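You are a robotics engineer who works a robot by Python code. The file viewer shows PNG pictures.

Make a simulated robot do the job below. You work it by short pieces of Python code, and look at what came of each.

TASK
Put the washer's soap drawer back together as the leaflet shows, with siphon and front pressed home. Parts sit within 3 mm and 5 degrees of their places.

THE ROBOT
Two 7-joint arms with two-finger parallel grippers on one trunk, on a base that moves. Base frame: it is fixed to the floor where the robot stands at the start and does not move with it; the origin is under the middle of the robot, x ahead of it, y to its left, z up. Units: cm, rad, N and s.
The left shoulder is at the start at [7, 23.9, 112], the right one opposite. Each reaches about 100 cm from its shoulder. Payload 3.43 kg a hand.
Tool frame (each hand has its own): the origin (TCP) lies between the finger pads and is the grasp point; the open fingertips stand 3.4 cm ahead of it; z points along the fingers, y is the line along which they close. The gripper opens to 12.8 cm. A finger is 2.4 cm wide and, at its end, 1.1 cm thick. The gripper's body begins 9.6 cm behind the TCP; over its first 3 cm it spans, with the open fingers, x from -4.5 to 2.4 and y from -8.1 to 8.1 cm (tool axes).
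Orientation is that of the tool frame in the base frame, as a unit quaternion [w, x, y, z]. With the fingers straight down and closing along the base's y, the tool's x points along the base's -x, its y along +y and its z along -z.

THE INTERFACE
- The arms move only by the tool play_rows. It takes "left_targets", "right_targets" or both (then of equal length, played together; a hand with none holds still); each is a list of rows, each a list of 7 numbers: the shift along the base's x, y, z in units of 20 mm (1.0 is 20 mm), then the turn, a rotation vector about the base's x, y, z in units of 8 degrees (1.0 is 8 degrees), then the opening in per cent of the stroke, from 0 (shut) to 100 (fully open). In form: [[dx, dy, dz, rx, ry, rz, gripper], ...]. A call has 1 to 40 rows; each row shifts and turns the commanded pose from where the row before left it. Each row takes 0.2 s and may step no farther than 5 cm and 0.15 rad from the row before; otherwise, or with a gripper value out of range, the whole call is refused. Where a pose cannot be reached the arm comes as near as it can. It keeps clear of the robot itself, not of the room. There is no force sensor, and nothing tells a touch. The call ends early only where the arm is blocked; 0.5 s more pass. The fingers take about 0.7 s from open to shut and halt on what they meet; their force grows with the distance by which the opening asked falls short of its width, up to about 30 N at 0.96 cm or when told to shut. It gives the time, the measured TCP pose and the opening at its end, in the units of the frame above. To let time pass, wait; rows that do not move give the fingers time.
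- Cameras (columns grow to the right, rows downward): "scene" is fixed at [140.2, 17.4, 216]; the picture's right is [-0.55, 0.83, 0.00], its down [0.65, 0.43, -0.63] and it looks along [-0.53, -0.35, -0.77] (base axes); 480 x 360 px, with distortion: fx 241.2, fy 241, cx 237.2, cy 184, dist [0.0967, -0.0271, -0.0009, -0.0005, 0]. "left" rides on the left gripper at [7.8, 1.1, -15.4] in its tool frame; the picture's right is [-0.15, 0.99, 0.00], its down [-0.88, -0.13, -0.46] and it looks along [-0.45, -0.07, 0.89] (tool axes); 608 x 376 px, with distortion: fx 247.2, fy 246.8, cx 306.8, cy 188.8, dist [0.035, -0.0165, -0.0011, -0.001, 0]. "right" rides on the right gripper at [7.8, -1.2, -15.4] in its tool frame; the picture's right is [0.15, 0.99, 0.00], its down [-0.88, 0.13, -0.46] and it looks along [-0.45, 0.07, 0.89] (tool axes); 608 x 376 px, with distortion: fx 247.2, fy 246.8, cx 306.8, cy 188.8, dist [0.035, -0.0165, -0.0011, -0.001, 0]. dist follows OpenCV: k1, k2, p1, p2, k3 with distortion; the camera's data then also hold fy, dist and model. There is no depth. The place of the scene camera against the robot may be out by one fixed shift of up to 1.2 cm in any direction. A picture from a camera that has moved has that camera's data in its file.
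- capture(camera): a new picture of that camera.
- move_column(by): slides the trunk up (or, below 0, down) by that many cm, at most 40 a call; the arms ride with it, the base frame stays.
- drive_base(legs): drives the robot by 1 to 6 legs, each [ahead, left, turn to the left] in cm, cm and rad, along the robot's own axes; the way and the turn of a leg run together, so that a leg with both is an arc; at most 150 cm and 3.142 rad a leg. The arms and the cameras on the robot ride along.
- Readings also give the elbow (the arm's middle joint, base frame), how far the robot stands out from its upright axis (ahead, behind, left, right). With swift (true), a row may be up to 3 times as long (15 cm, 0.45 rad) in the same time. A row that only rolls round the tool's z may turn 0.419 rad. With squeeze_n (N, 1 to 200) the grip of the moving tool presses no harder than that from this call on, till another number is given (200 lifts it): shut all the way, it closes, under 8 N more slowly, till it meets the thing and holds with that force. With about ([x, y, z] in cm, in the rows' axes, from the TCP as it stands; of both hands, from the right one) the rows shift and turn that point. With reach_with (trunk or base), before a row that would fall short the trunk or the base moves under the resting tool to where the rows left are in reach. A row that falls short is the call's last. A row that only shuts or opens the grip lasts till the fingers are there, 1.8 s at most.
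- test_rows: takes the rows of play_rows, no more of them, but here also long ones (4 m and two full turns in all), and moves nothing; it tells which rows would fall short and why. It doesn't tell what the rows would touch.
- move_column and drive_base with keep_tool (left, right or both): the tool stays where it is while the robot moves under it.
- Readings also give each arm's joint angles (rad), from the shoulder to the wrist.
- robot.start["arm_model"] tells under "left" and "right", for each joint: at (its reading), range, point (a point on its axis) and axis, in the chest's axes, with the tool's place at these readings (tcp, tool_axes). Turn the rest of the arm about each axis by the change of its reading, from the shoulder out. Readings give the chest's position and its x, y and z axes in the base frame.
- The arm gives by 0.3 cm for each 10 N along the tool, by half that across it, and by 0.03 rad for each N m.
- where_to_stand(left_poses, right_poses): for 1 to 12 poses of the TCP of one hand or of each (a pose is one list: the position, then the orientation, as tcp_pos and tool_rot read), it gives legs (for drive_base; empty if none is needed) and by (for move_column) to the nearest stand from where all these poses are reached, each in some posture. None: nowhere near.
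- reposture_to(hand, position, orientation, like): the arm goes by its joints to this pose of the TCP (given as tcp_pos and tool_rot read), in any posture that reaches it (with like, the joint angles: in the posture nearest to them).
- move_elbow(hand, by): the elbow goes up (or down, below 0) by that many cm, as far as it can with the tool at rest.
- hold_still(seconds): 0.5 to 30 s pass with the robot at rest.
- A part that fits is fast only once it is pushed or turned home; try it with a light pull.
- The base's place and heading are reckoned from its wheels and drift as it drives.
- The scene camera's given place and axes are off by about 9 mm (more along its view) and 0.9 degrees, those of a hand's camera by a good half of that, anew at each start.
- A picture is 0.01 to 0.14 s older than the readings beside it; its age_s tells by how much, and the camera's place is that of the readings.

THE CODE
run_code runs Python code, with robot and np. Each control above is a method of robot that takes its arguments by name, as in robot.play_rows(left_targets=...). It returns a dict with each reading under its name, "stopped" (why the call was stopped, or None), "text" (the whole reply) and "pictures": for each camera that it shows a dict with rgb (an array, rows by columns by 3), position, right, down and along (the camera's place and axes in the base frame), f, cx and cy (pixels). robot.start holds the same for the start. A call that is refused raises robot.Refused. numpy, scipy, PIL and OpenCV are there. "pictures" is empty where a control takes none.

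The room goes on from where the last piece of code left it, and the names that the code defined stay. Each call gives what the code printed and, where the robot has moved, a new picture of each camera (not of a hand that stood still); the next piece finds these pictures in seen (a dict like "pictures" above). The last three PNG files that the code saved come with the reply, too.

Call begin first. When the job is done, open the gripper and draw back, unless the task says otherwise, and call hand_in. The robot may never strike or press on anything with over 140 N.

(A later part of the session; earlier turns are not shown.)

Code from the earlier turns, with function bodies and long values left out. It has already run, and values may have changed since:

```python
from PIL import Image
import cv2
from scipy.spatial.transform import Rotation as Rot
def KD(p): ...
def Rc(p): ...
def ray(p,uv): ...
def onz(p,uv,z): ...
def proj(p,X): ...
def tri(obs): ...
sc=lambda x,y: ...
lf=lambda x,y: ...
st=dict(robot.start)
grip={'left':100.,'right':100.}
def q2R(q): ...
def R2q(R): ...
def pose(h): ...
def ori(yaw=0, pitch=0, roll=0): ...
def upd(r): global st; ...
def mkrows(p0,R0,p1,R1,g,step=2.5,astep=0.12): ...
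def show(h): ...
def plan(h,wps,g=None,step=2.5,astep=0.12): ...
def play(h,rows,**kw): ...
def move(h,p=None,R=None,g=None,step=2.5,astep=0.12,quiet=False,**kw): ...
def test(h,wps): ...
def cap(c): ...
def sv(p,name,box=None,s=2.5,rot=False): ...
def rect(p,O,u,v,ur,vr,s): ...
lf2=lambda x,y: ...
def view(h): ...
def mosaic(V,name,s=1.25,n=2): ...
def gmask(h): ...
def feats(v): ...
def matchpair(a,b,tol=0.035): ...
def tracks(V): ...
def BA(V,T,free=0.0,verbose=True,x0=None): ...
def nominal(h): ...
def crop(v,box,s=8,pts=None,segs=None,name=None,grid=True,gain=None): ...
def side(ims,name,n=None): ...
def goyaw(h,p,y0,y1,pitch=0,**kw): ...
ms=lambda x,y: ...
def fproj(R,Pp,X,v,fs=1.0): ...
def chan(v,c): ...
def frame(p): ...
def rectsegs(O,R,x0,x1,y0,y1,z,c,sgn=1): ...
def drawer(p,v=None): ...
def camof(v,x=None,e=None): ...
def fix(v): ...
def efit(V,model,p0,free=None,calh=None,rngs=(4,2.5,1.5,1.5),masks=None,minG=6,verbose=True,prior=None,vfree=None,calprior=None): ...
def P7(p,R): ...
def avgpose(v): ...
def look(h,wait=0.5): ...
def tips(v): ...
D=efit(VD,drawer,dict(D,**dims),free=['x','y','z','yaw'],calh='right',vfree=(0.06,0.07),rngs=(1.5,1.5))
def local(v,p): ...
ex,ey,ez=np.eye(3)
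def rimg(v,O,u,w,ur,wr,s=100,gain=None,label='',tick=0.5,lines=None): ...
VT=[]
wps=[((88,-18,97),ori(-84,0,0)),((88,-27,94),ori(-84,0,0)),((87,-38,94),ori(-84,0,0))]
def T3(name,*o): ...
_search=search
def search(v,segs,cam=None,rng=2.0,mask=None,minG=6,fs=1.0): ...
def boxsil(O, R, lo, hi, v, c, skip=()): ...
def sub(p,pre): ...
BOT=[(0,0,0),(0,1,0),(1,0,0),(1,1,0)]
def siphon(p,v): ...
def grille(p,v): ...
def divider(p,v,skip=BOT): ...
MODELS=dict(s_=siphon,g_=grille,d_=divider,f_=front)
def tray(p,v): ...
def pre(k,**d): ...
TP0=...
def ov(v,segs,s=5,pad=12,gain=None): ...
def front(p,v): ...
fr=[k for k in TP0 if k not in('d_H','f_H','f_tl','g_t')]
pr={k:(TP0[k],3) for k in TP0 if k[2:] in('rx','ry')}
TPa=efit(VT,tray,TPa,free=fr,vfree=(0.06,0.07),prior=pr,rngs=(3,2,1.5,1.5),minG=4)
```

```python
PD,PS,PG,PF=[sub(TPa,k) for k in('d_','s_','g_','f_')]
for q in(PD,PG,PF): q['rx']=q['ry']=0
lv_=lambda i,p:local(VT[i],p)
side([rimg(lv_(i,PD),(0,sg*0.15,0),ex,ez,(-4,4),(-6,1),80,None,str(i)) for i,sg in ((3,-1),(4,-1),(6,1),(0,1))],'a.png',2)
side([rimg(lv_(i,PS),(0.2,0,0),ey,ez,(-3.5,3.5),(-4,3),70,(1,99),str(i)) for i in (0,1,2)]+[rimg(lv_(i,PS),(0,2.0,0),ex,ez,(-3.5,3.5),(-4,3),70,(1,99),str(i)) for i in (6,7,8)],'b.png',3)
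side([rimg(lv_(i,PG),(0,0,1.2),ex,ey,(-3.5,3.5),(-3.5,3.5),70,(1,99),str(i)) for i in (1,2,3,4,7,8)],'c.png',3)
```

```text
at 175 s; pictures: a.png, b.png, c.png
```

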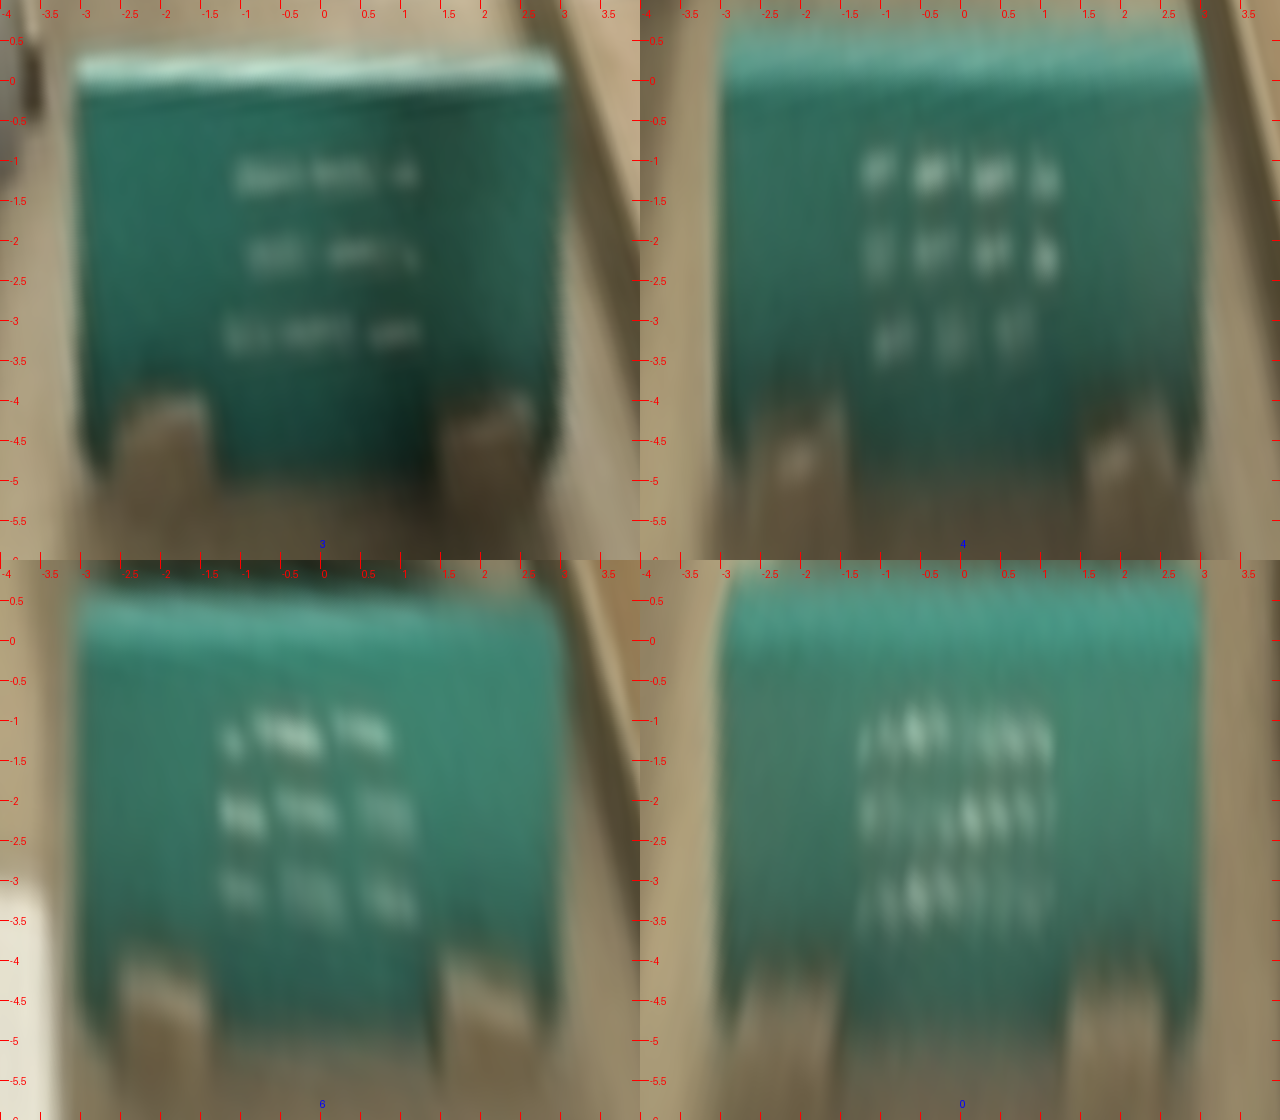

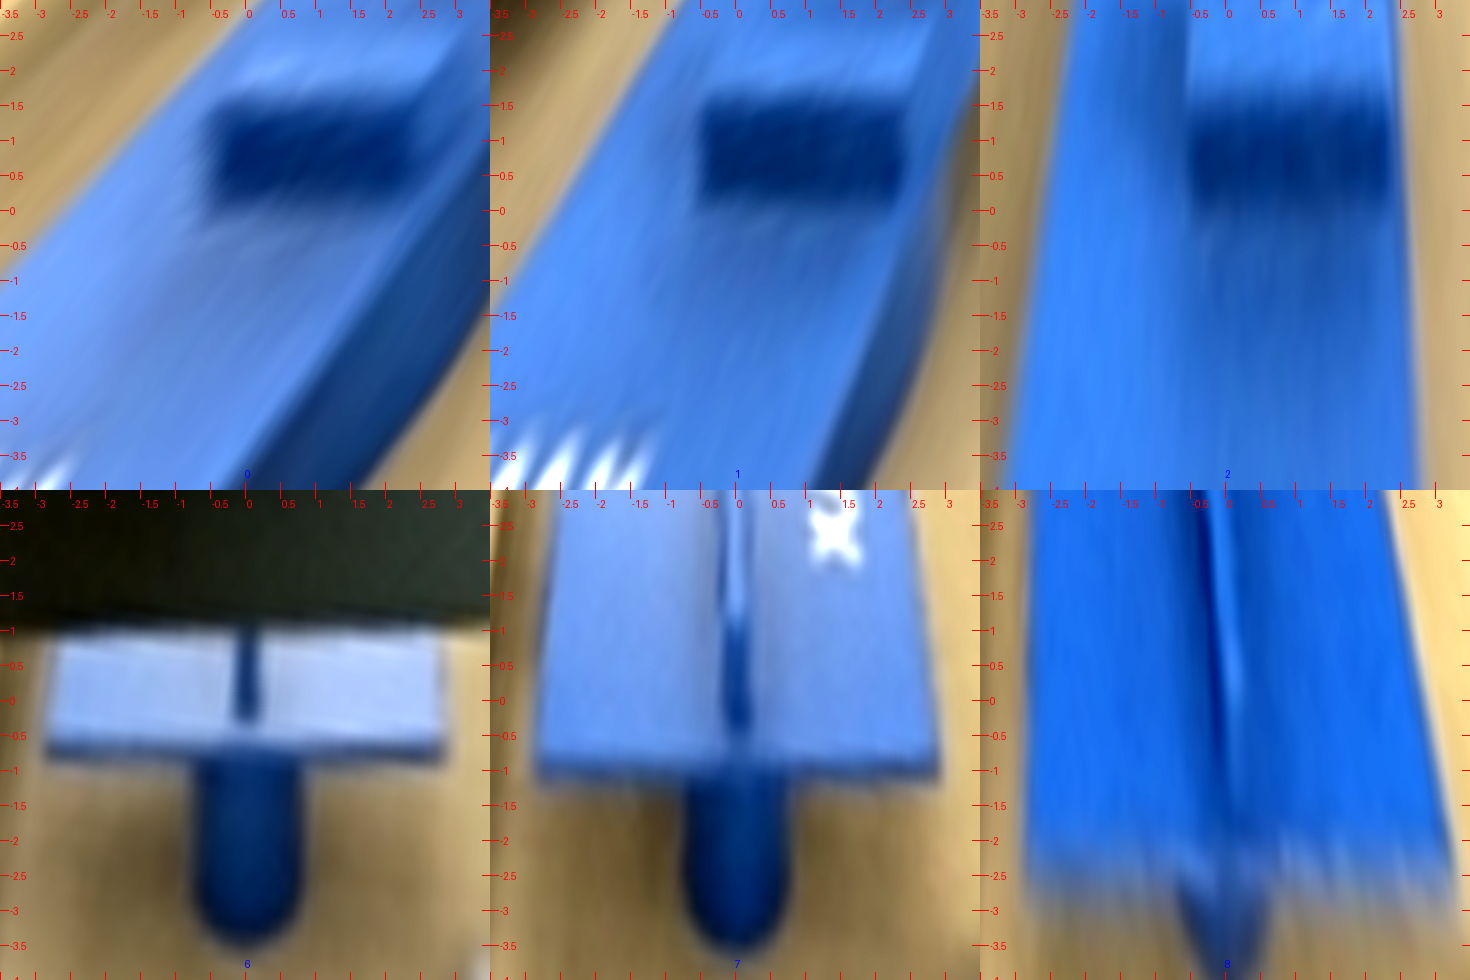

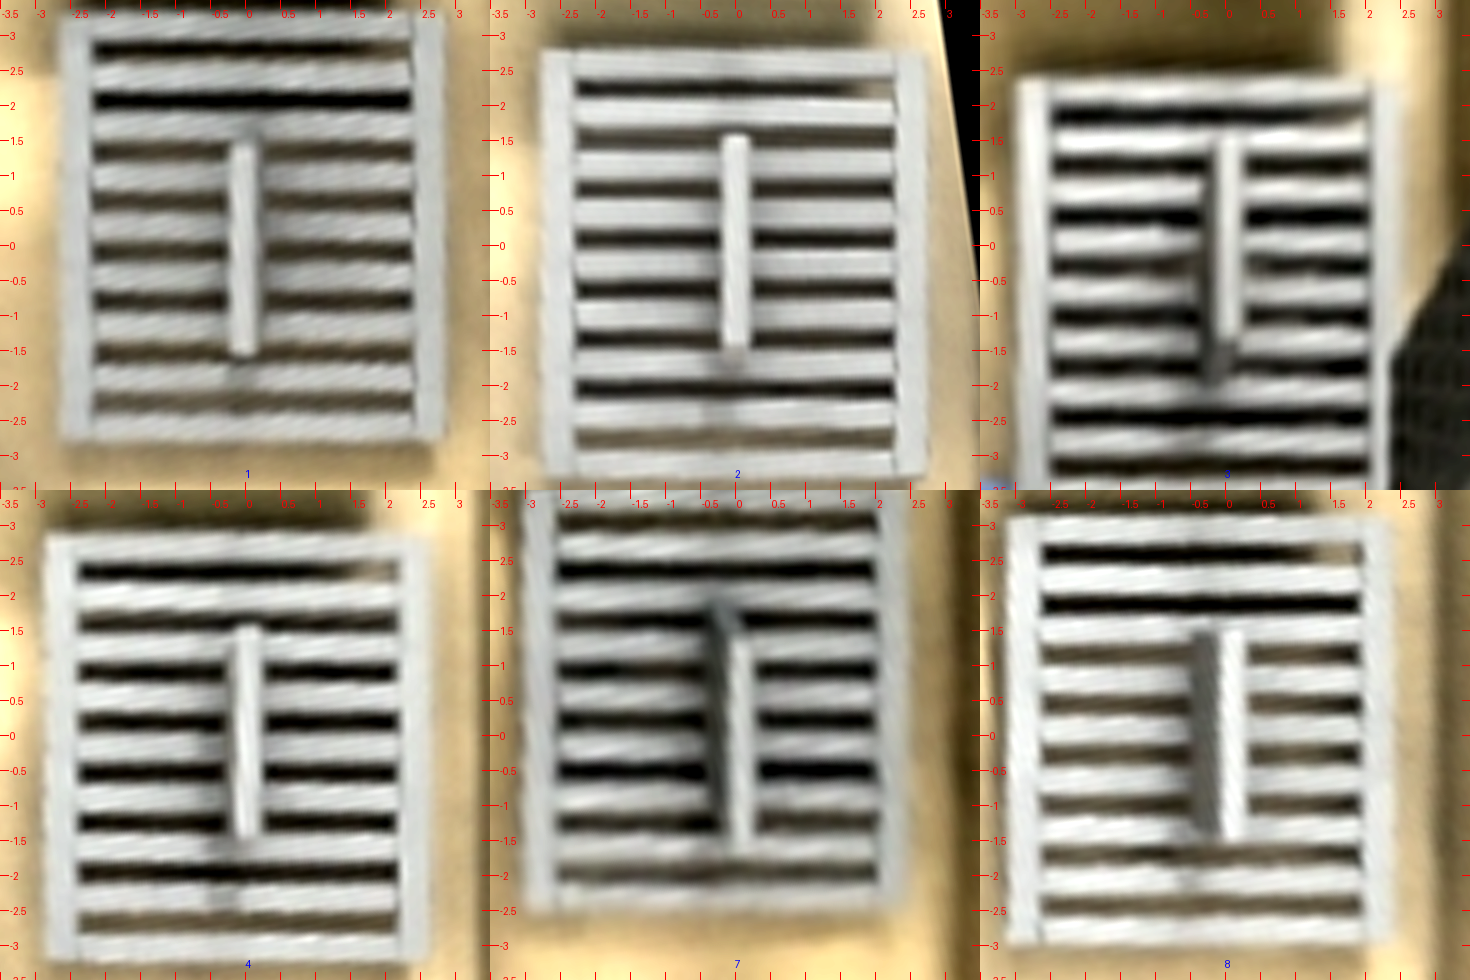

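```python
def fmask(v,margin=3):
    m=np.full((376,608),255,np.uint8); g=v['gap']/2
    for sg in(-1,1):
        pts=[(x,sg*(g+t),z) for z,w,T in((3.45,1.25,1.2),(0,1.3,1.9),(-9.6,1.6,2.8)) for x in(-w,w) for t in(0,T)]
        u=proj(v,v['TP']+np.array(pts)@v['TR'].T); cv2.fillConvexPoly(m,cv2.convexHull(u.astype(np.float32)).astype(np.int32).reshape(-1,2),0)
    body=[(0,376),(0,350),(50,290),(50,255),(100,228),(200,238),(420,258),(500,270),(540,285),(560,335),(608,370),(608,376)] if v['hand']=='right' else [(0,376),(50,340),(60,312),(190,302),(470,270),(575,255),(608,290),(608,376)]
    cv2.fillPoly(m,[np.array(body,np.int32)],0)
    return cv2.erode(m,np.ones((2*margin+1,)*2,np.uint8))
def clear():
    p,R=pose('right'); w=p-23.6*R[:,2]; e=np.array(st['right_elbow'])
    A=w+np.linspace(0,1,30)[:,None]*(e-w); B=np.array([72.5,-1,106.5])+np.linspace(0,1,30)[:,None]*np.array([4.3,-42.5,0])
    return round(float(np.linalg.norm(A[:,None]-B[None],axis=2).min()),1)
def rel(h,d=(0,0,0),rv=(0,0,0),g=None,step=1.0,astep=0.06,quiet=False,**kw):
    d=np.array(d,float); rv=np.array(rv,float); n=int(max(1,np.ceil(np.linalg.norm(d)/step),np.ceil(np.linalg.norm(rv)/astep)))
    g=grip[h] if g is None else g
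    r=play(h,[list(map(float,list(d/n/2)+list(np.degrees(rv)/n/8)+[g])) for _ in range(n)],**kw)
    if not quiet: show(h)
    return r
def setgrip(h,cm,**kw):
    g=float(np.clip(cm/12.8*100,0,100)); r=play(h,[[0,0,0,0,0,0,g]]*3,**kw); print('gap',st[h+'_finger_gap']); return r
def servo(h,v,p,R,**kw):
    d=np.array(p)-v['TP']; rv=Rot.from_matrix(R@v['TR'].T).as_rotvec(); print('servo',d,np.degrees(rv)); return rel(h,d,rv,**kw)
def locview(v,model,p,rngs=(3,2,1.5),minG=4,mask=None,vfree=(0.08,0.1)):
    efit([v],model,p,free=[],vfree=vfree,rngs=rngs,masks=[fmask(v) if mask is None else mask],minG=minG); print(' e',v['e'],'TP',v['TP']); return v
move('right',(91,-26,101),ori(-84))
setgrip('right',2.6)
goyaw('right',(92.1,-24,96),-84,-173)
print(clear()); r=upd(robot.move_elbow(hand='right',by=8)); show('right'); print(clear())
v=look('right'); locview(v,tray,TPa)
a=v['rgb'].copy(); a[fmask(v)==0]//=2; Image.fromarray(a).resize((1216,752)).save('a.png')
```

```text
right pos [ 90.82 -26.05 100.98] z [-0.001, -0.007, -1.0] y [0.995, 0.105, -0.002] gap 12.78 q [1.496, 1.143, -1.487, 1.264, -1.609, 1.574, -1.241] elb [58.4, -36.9, 124.77]
gap 2.59
right pos [ 92.21 -24.04  95.86] z [-0.004, 0.004, -1.0] y [0.126, -0.992, -0.004] gap 2.59 q [1.386, 1.08, -1.447, 1.203, -1.632, 1.501, 0.305] elb [60.3, -35.16, 122.1]
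14.3
right pos [ 92.23 -23.99  95.91] z [-0.004, 0.004, -1.0] y [0.128, -0.992, -0.004] gap 2.59 q [1.773, 1.03, -2.157, 1.197, -1.306, 1.23, 0.276] elb [61.23, -34.54, 129.92]
17.8

 n [205] mad [0.1]
 e [-0.04  0.03 -0.    0.01 -0.06  0.09] TP [ 92.12 -23.98  95.88]
at 183 s; pictures: scene, right, a.png
```

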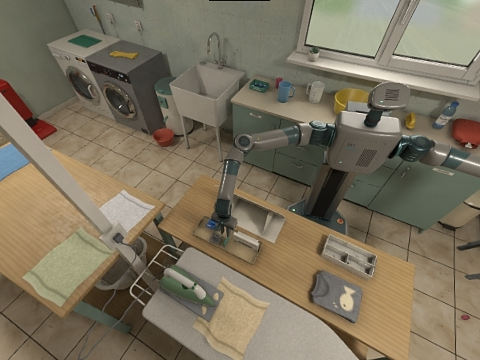

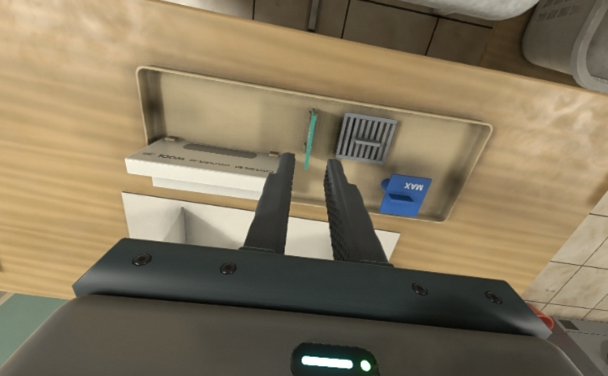

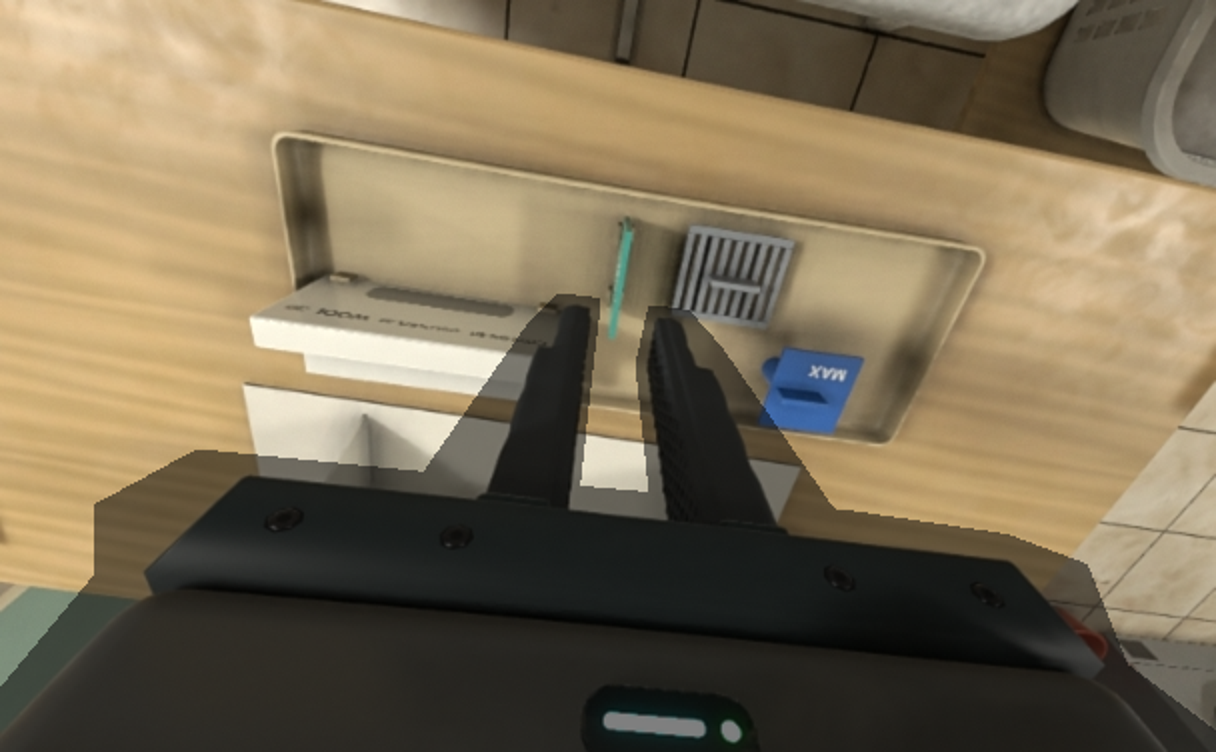

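```python
servo('right',v,(PD['x'],PD['y'],90),ori(PD['yaw']-180)); v=look('right'); locview(v,tray,TPa)
servo('right',v,(PD['x'],PD['y'],PD['z']+1.4),ori(PD['yaw']-180)); v=look('right'); locview(v,tray,TPa); print(clear())
print(np.degrees(Rot.from_matrix(ori(PD['yaw']-180)@v['TR'].T).as_rotvec()))
crop(v,(220,80,400,260),6,name='a.png')
```

```text
servo [ 0.02 -0.05 -5.88] [-0.24 -0.15 -0.42]
right pos [ 92.15 -24.12  90.  ] z [0.006, 0.002, -1.0] y [0.12, -0.993, -0.002] gap 2.59 q [1.667, 1.012, -2.142, 1.166, -1.314, 1.138, 0.276] elb [62.0, -33.22, 126.71]

 n [227] mad [0.16]
 e [-0.03  0.03  0.04  0.02 -0.09  0.09] TP [ 92.1  -24.07  90.02]
servo [ 0.03  0.04 -3.2 ] [-0.09  0.4   0.04]
right pos [ 92.24 -23.94  86.77] z [-0.004, -0.004, -1.0] y [0.12, -0.993, 0.004] gap 2.59 q [1.595, 0.984, -2.133, 1.115, -1.3, 1.098, 0.257] elb [62.73, -32.25, 125.48]

 n [198] mad [0.22]
 e [-0.03 -0.05  0.07  0.06 -0.08  0.16] TP [ 92.14 -24.06  86.8 ]
11.3
[ 0.17 -0.2   0.  ]
at 187 s; pictures: scene, right, a.png
```

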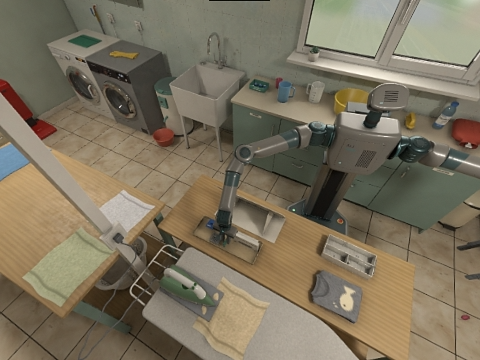

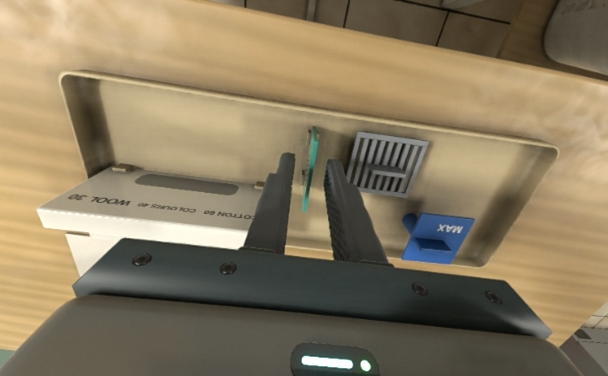

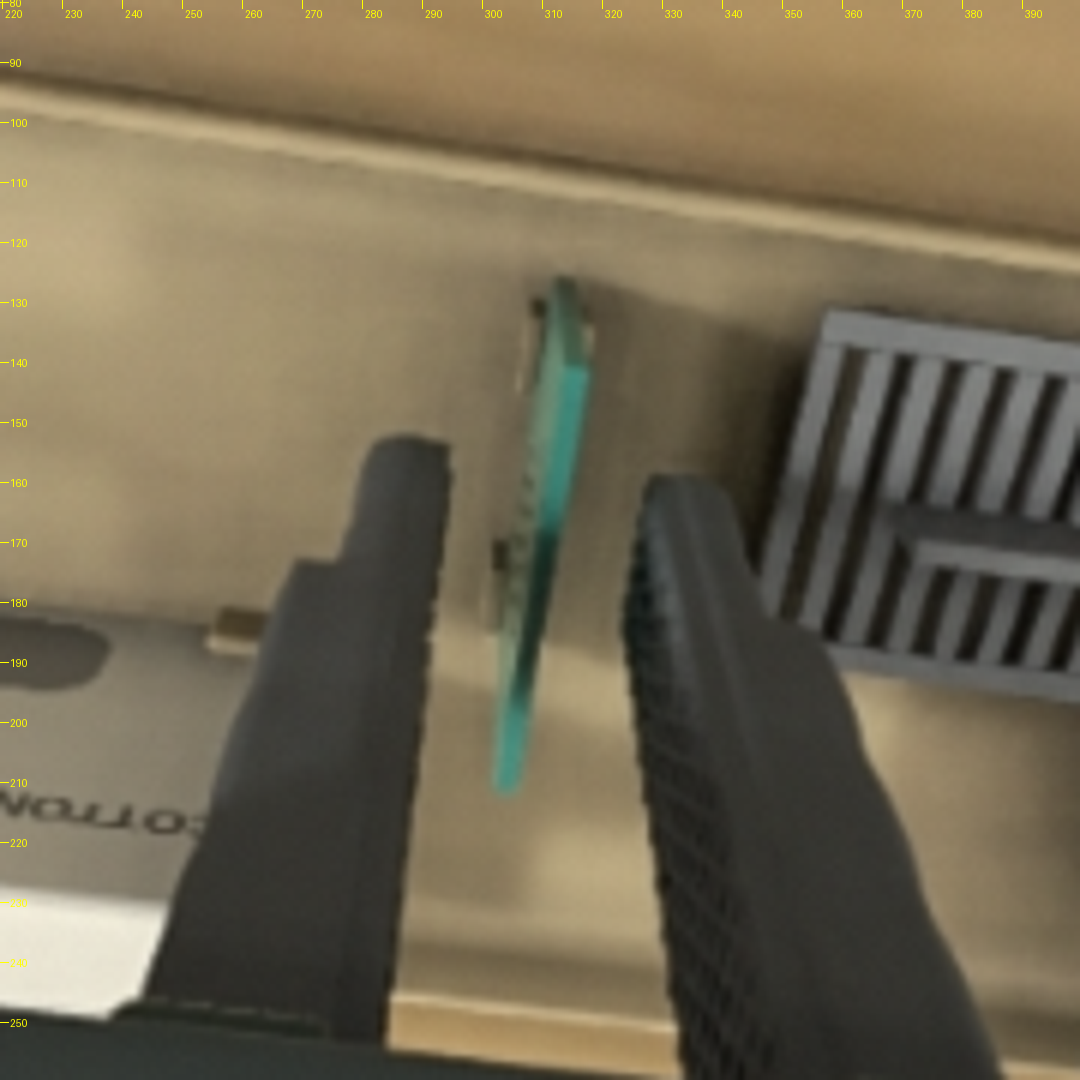

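```python
vpre=v
setgrip('right',1.2); setgrip('right',0.6); setgrip('right',0)
v1=look('right')
rel('right',(0,0,3),step=0.5); v2=look('right')
def intool(v,p):
    O,R=frame(p); return v['TR'].T@(O-v['TP']), v['TR'].T@R
def held(v,H,p):
    O=v['TP']+v['TR']@H[0]; R=v['TR']@H[1]; a=Rot.from_matrix(R).as_euler('xyz',degrees=True)
    return dict(p,x=O[0],y=O[1],z=O[2],rx=a[0],ry=a[1],yaw=a[2])
HD=intool(vpre,PD); print(HD)
side([crop(u,(260,110,360,230),7,segs=[s[:2] for s in divider(held(u,HD,PD),u,()) if s[3]]) for u in (v1,v2)],'a.png')
```

```text
gap 1.23
gap 0.64
gap 0.2
right pos [ 92.16 -24.09  89.65] z [-0.008, -0.004, -1.0] y [0.12, -0.993, 0.004] gap 0.2 q [1.649, 1.004, -2.126, 1.148, -1.318, 1.152, 0.272] elb [62.1, -33.01, 126.33]
(array([ 0.  , -0.04,  1.39]), array([[ 1., -0., -0.],
       [-0., -1.,  0.],
       [-0., -0., -1.]]))
at 192 s; pictures: scene, right, a.png
```

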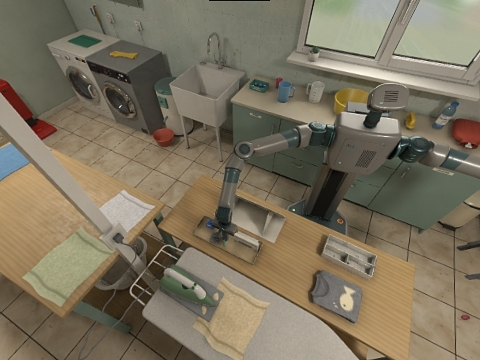

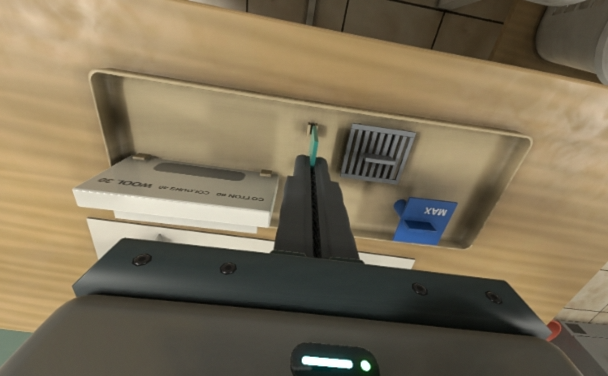

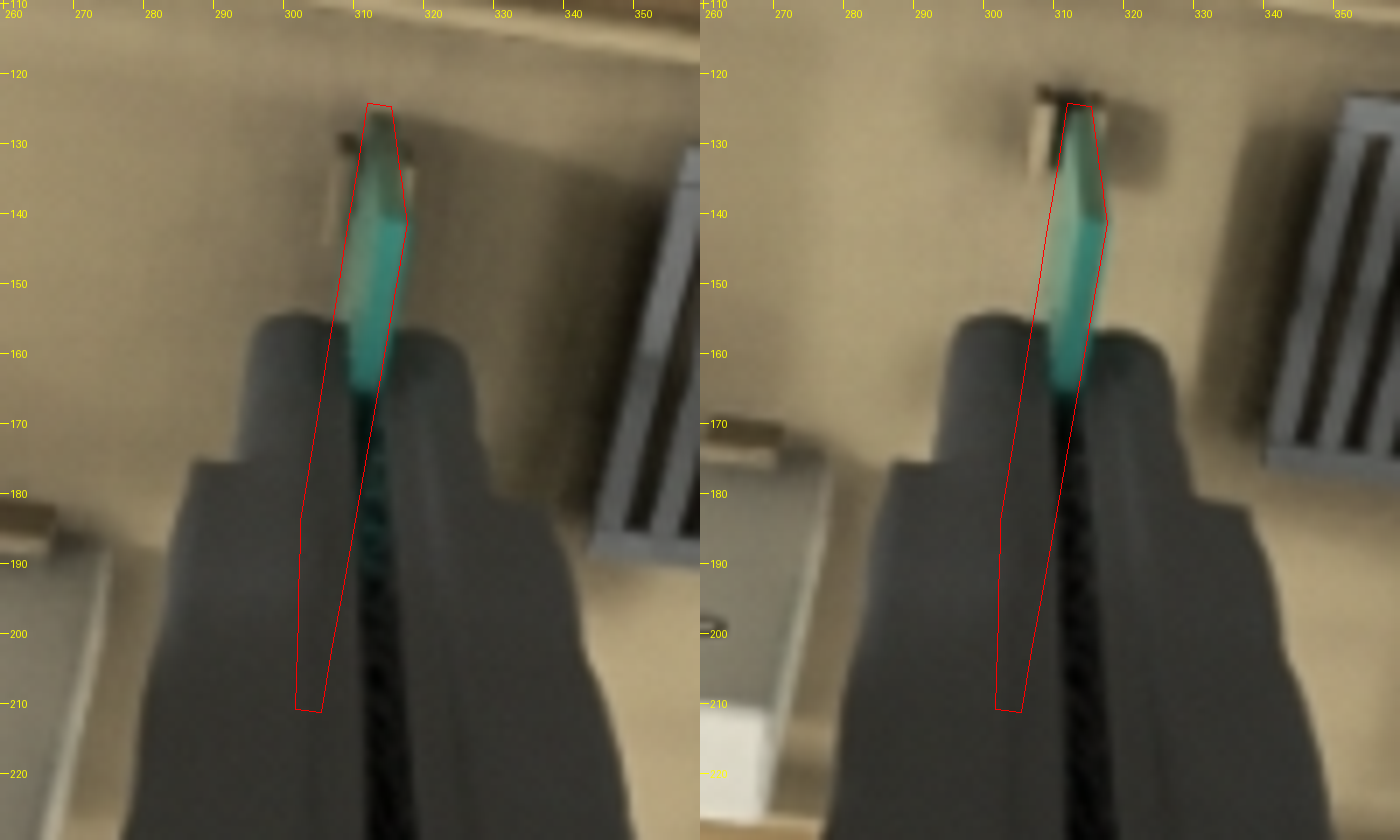

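```python
def dw(x,y,z,p=None):
    O,R=frame(p or D); return O+R@np.array([x,y,z],float)
move('right',(92,-22,116),ori(-173)); print(clear())
test('right',[((72,20,116),ori(-175)),(dw(-3.1,-3,18),ori(D['yaw']-180))])
play('right',plan('right',[((72,20,116),ori(-175)),(dw(-3.1,-3,16),ori(D['yaw']-180))])); show('right'); print(clear())
test('left',[(dw(-2,24,14),ori(274.6,35)),(dw(-2,13,8),ori(274.6,40))])
```

```text
right pos [ 92.31 -21.93 115.92] z [0.004, 0.002, -1.0] y [0.12, -0.993, -0.002] gap 0.2 q [2.072, 1.002, -2.063, 1.187, -1.307, 1.606, 0.318] elb [60.05, -33.61, 137.4]
31.8
every row is in reach
right pos [ 57.32  33.35 101.43] z [-0.0, 0.002, -1.0] y [0.084, -0.996, -0.002] gap 0.2 q [1.93, 0.091, -1.998, 1.899, -1.332, 1.098, 1.904] elb [66.11, 3.73, 139.73]
33.1
every row is in reach
at 202 s; pictures: scene, right
```

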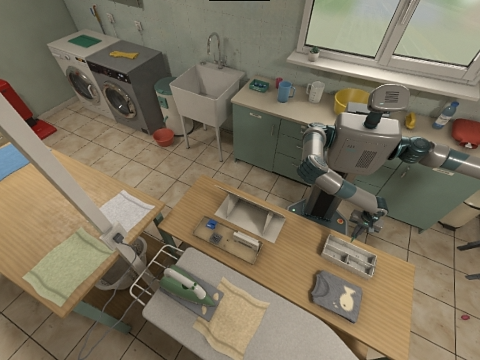

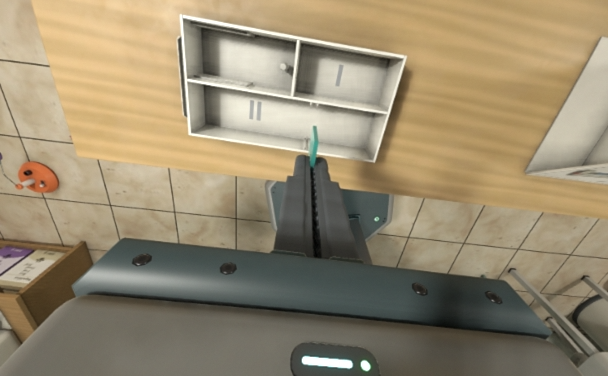

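```python
play('left',plan('left',[(dw(-2,24,14),ori(274.6,35)),(dw(-2,13,8),ori(274.6,40))])); show('left')
def toolfor(H,O,R):
    TR=R@H[1].T; return O-TR@H[0], TR
def Rz(a): return Rot.from_euler('z',a,degrees=True).as_matrix()
def indrawer(p):
    O,R=frame(D); o,r=frame(p); return R.T@(o-O), Rot.from_matrix(R.T@r).as_euler('xyz',degrees=True)
v=look('right'); locview(v,drawer,D)
servo('right',v,*toolfor(HD,dw(-3.1,-3,6),Rz(D['yaw'])))
v=look('right'); locview(v,drawer,D); q=held(v,HD,PD); print('held',indrawer(q))
u=look('left',0); locview(u,drawer,D)
side([ov(w,divider(q,w,()),7,25) for w in (v,u)],'a.png')
```

```text
left pos [57.55 49.12 93.65] z [0.051, -0.642, -0.765] y [0.997, 0.076, 0.002] gap 12.8 q [1.183, 0.988, -1.412, 1.819, -1.185, 1.11, 1.976] elb [25.37, 77.77, 116.4]

 n [443] mad [0.1]
 e [ 0.04  0.    0.02 -0.03  0.03 -0.04] TP [ 57.3   33.28 101.53]
servo [ 0.4  -0.09 -8.71] [-0.26  0.22 -0.09]
right pos [57.72 33.19 92.84] z [0.0, 0.0, -1.0] y [0.074, -0.997, 0.0] gap 0.2 q [1.798, 0.056, -2.096, 1.861, -1.482, 1.021, 1.957] elb [67.39, 5.38, 133.76]

 n [492] mad [0.08]
 e [ 0.06  0.    0.   -0.03 -0.03  0.01] TP [57.73 33.2  92.77]
held (array([-3.07, -2.99,  5.95]), array([ 0.11, -0.12, -0.34]))

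 n [285] mad [0.14]
 e [-0.06  0.08 -0.05 -0.01 -0.02  0.09] TP [57.64 49.14 93.54]
at 209 s; pictures: scene, right, left, a.png
```

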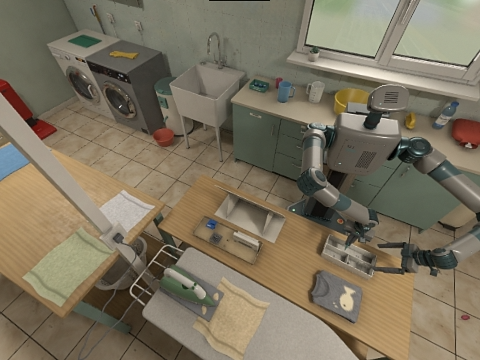

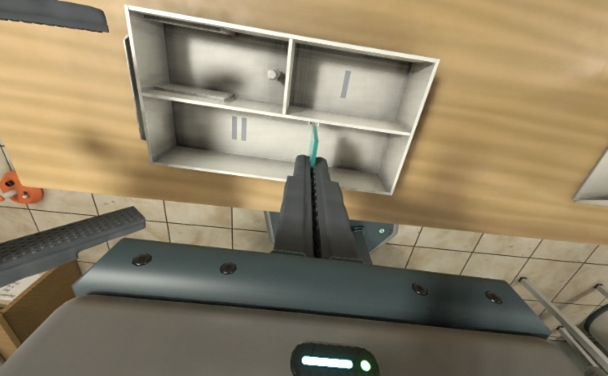

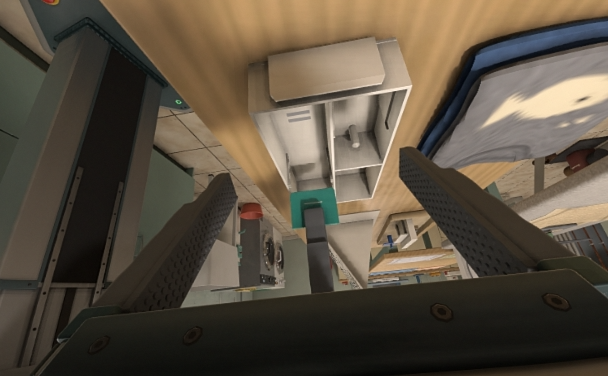

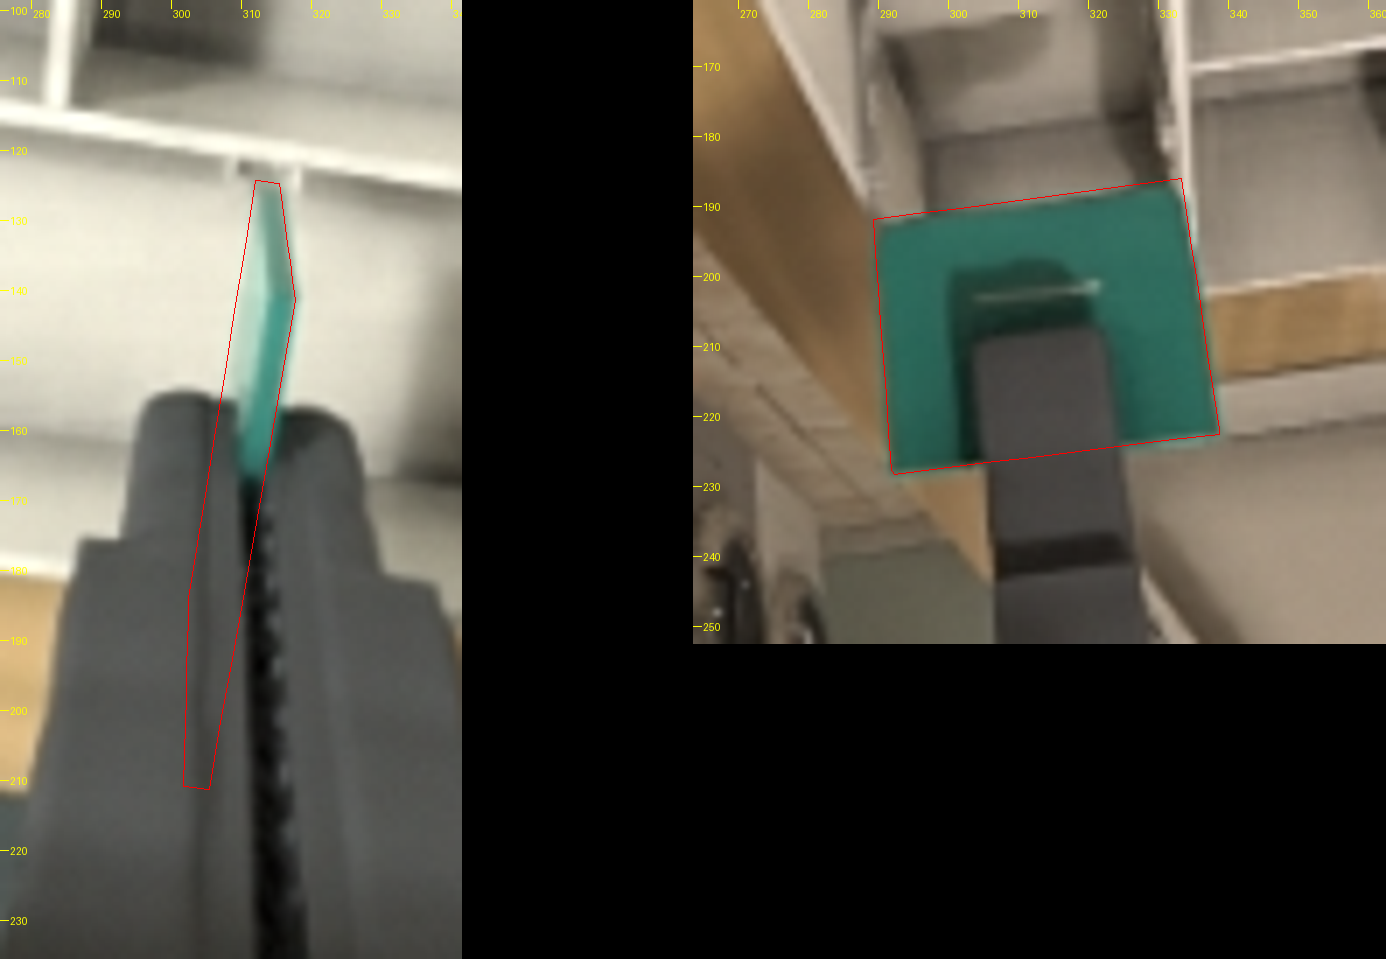

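```python
def check(H,P,model,s=7,pad=25,name='a.png'):
    v=look('right'); locview(v,drawer,D); q=held(v,H,P); print('held',indrawer(q))
    u=look('left',0); locview(u,drawer,D)
    side([ov(w,model(q,w),s,pad) for w in (v,u)],name); return v,u,q
dv=lambda q,w:divider(q,w,())
servo('right',v,*toolfor(HD,dw(-3.1,-3,4),Rz(D['yaw'])),step=0.3)
v,u,q=check(HD,PD,dv)
servo('right',v,*toolfor(HD,dw(-3.1,-3,2),Rz(D['yaw'])),step=0.3)
v,u,q=check(HD,PD,dv,name='b.png')
```

```text
servo [-0.03 -0.01 -1.95] [-0.12  0.11  0.34]
right pos [57.86 33.26 90.82] z [-0.01, -0.008, -1.0] y [0.084, -0.996, 0.008] gap 0.2 q [1.77, 0.04, -2.124, 1.834, -1.491, 1.0, 1.939] elb [67.28, 6.25, 132.6]

 n [500] mad [0.09]
 e [-0.08 -0.04  0.03  0.04  0.03 -0.24] TP [57.73 33.22 90.79]
held (array([-3.07, -2.99,  3.97]), array([-0.22,  0.41,  0.01]))

 n [293] mad [0.12]
 e [-0.06  0.09 -0.04  0.01 -0.04 -0.05] TP [57.6  49.14 93.54]
servo [-0.03 -0.02 -1.97] [ 0.25 -0.39 -0.01]
right pos [57.73 33.22 88.8 ] z [0.004, 0.0, -1.0] y [0.086, -0.996, 0.0] gap 0.2 q [1.74, 0.031, -2.149, 1.826, -1.543, 0.977, 1.965] elb [67.44, 6.51, 131.6]

 n [496] mad [0.11]
 e [-0.04 -0.06  0.04 -0.    0.01 -0.3 ] TP [57.69 33.24 88.77]
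held (array([-3.1 , -2.96,  1.95]), array([ 0.08, -0.37, -0.14]))

 n [329] mad [0.12]
 e [-0.06  0.11 -0.03  0.04 -0.08 -0.12] TP [57.58 49.17 93.54]
at 214 s; pictures: scene, right, a.png, b.png
```

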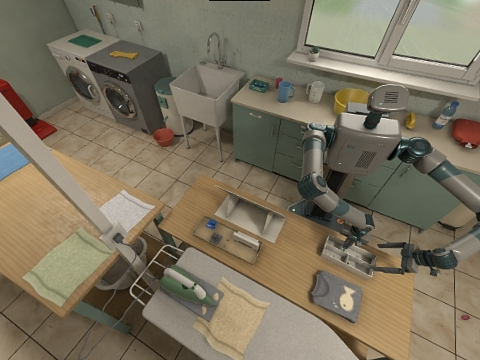

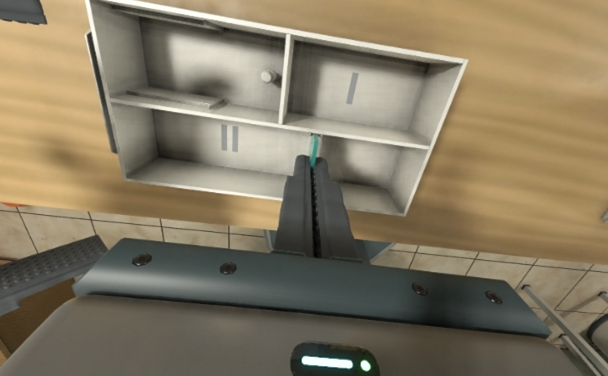

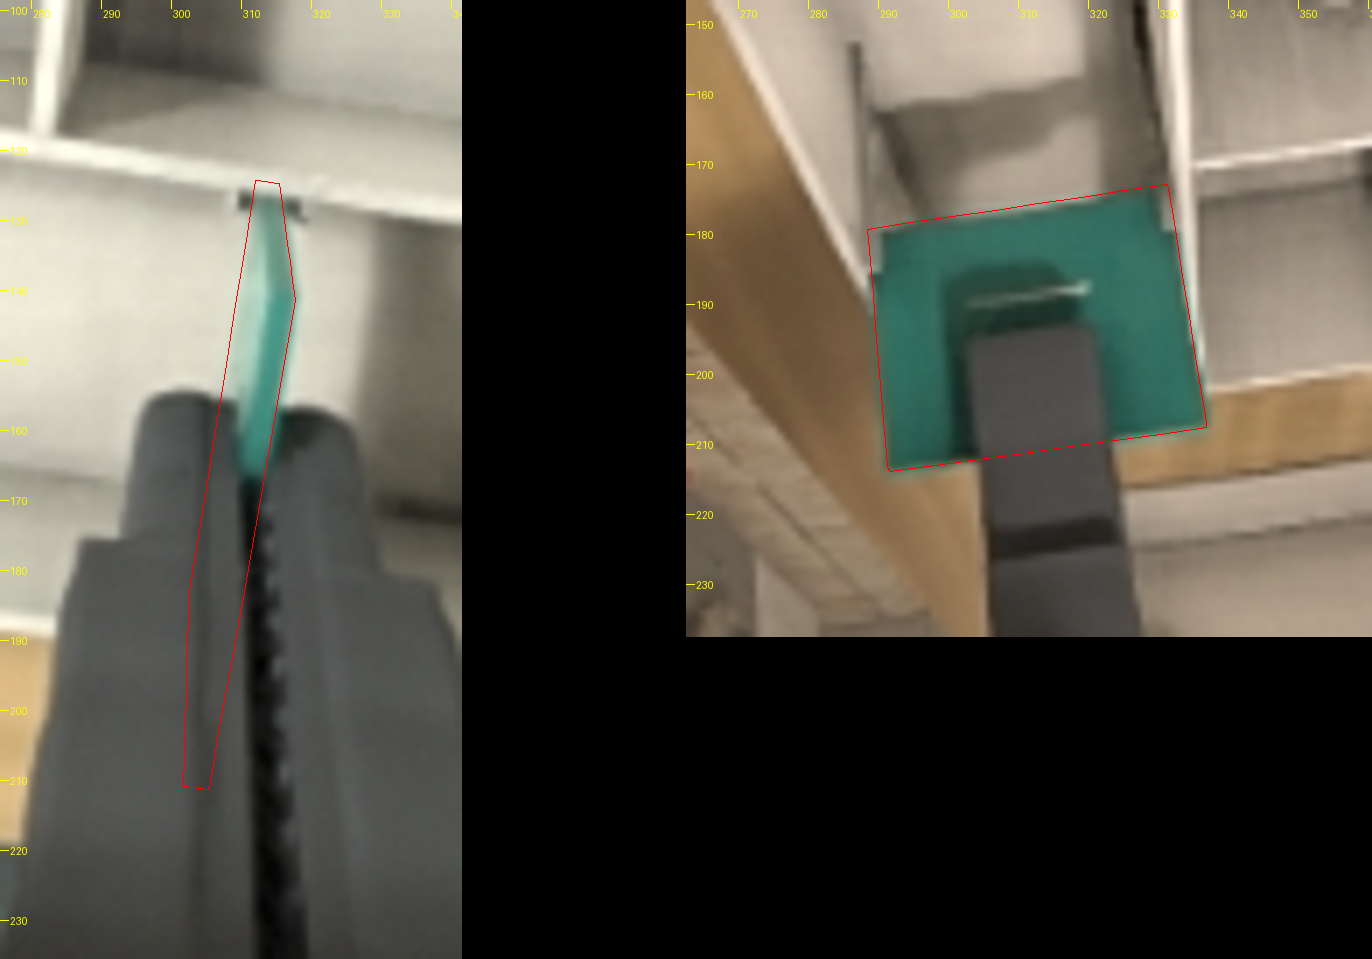

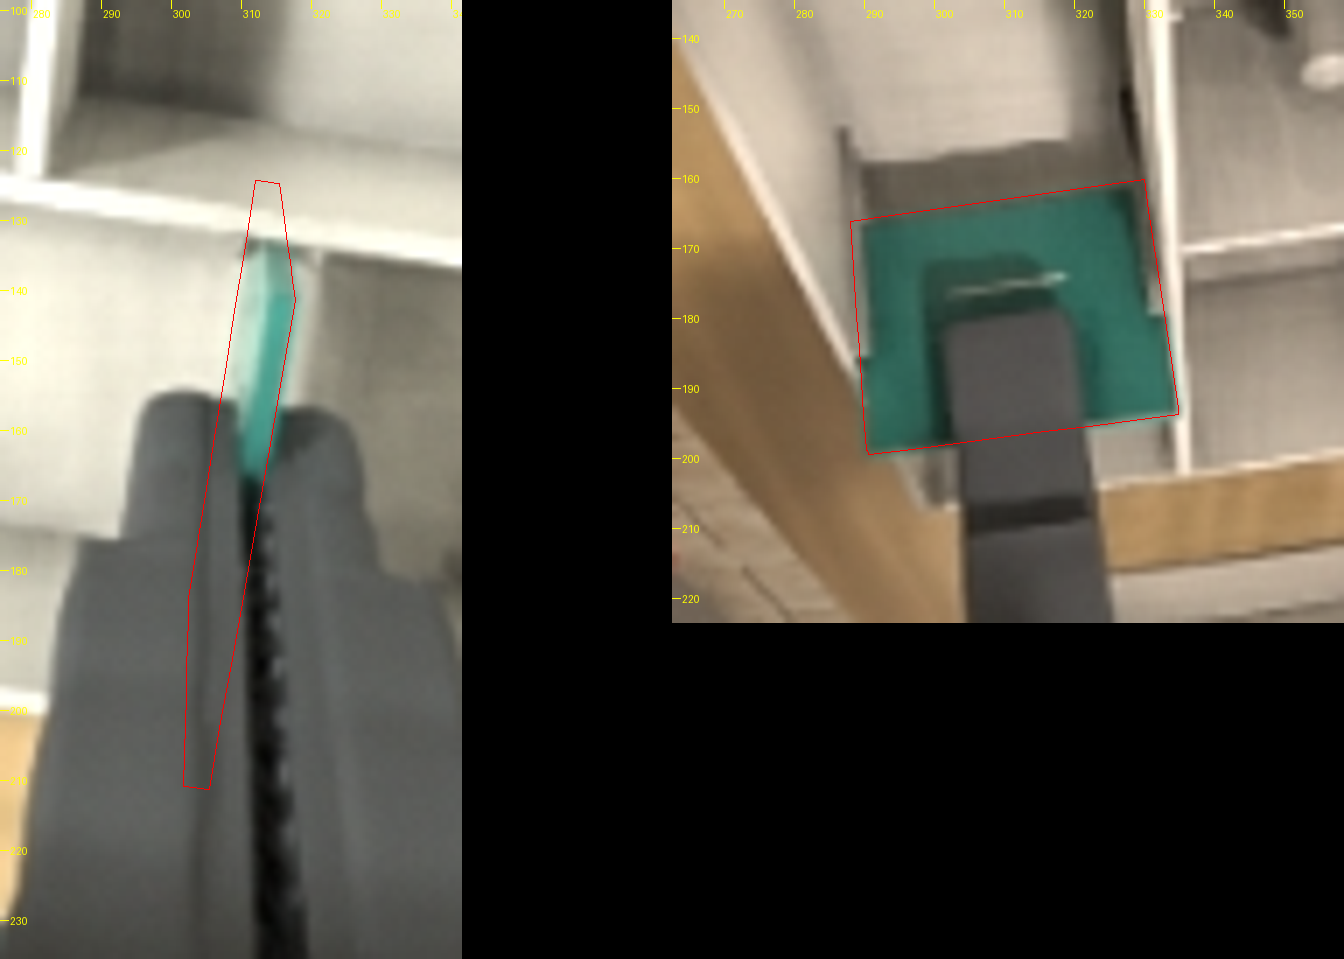

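```python
rel('right',(0,-0.03,-1.95),step=0.3); v,u,q=check(HD,PD,dv)
rel('right',(0,0,-0.4),step=0.2); v,u,q=check(HD,PD,dv,name='b.png')
```

```text
right pos [57.84 33.24 86.87] z [0.004, 0.0, -1.0] y [0.084, -0.996, 0.0] gap 0.2 q [1.707, 0.024, -2.168, 1.81, -1.58, 0.963, 1.979] elb [67.51, 7.29, 129.99]

 n [504] mad [0.11]
 e [-0.09 -0.06 -0.05 -0.02 -0.01 -0.26] TP [57.62 33.17 86.79]
held (array([-3.17, -3.02, -0.03]), array([ 0.1 , -0.39, -0.12]))

 n [320] mad [0.13]
 e [-0.06  0.11 -0.03  0.02 -0.05 -0.09] TP [57.58 49.16 93.54]
right pos [57.77 33.12 86.65] z [0.002, -0.002, -1.0] y [0.086, -0.996, 0.002] gap 0.2 q [1.703, 0.023, -2.168, 1.803, -1.574, 0.965, 1.97] elb [67.46, 6.96, 129.66]

 n [507] mad [0.13]
 e [-0.04 -0.    0.04  0.02  0.03 -0.26] TP [57.65 33.23 86.67]
held (array([-3.14, -2.96, -0.15]), array([-0.02, -0.13, -0.04]))

 n [320] mad [0.13]
 e [-0.06  0.1  -0.04  0.02 -0.04 -0.08] TP [57.57 49.14 93.54]
at 217 s; pictures: scene, right, a.png, b.png
```

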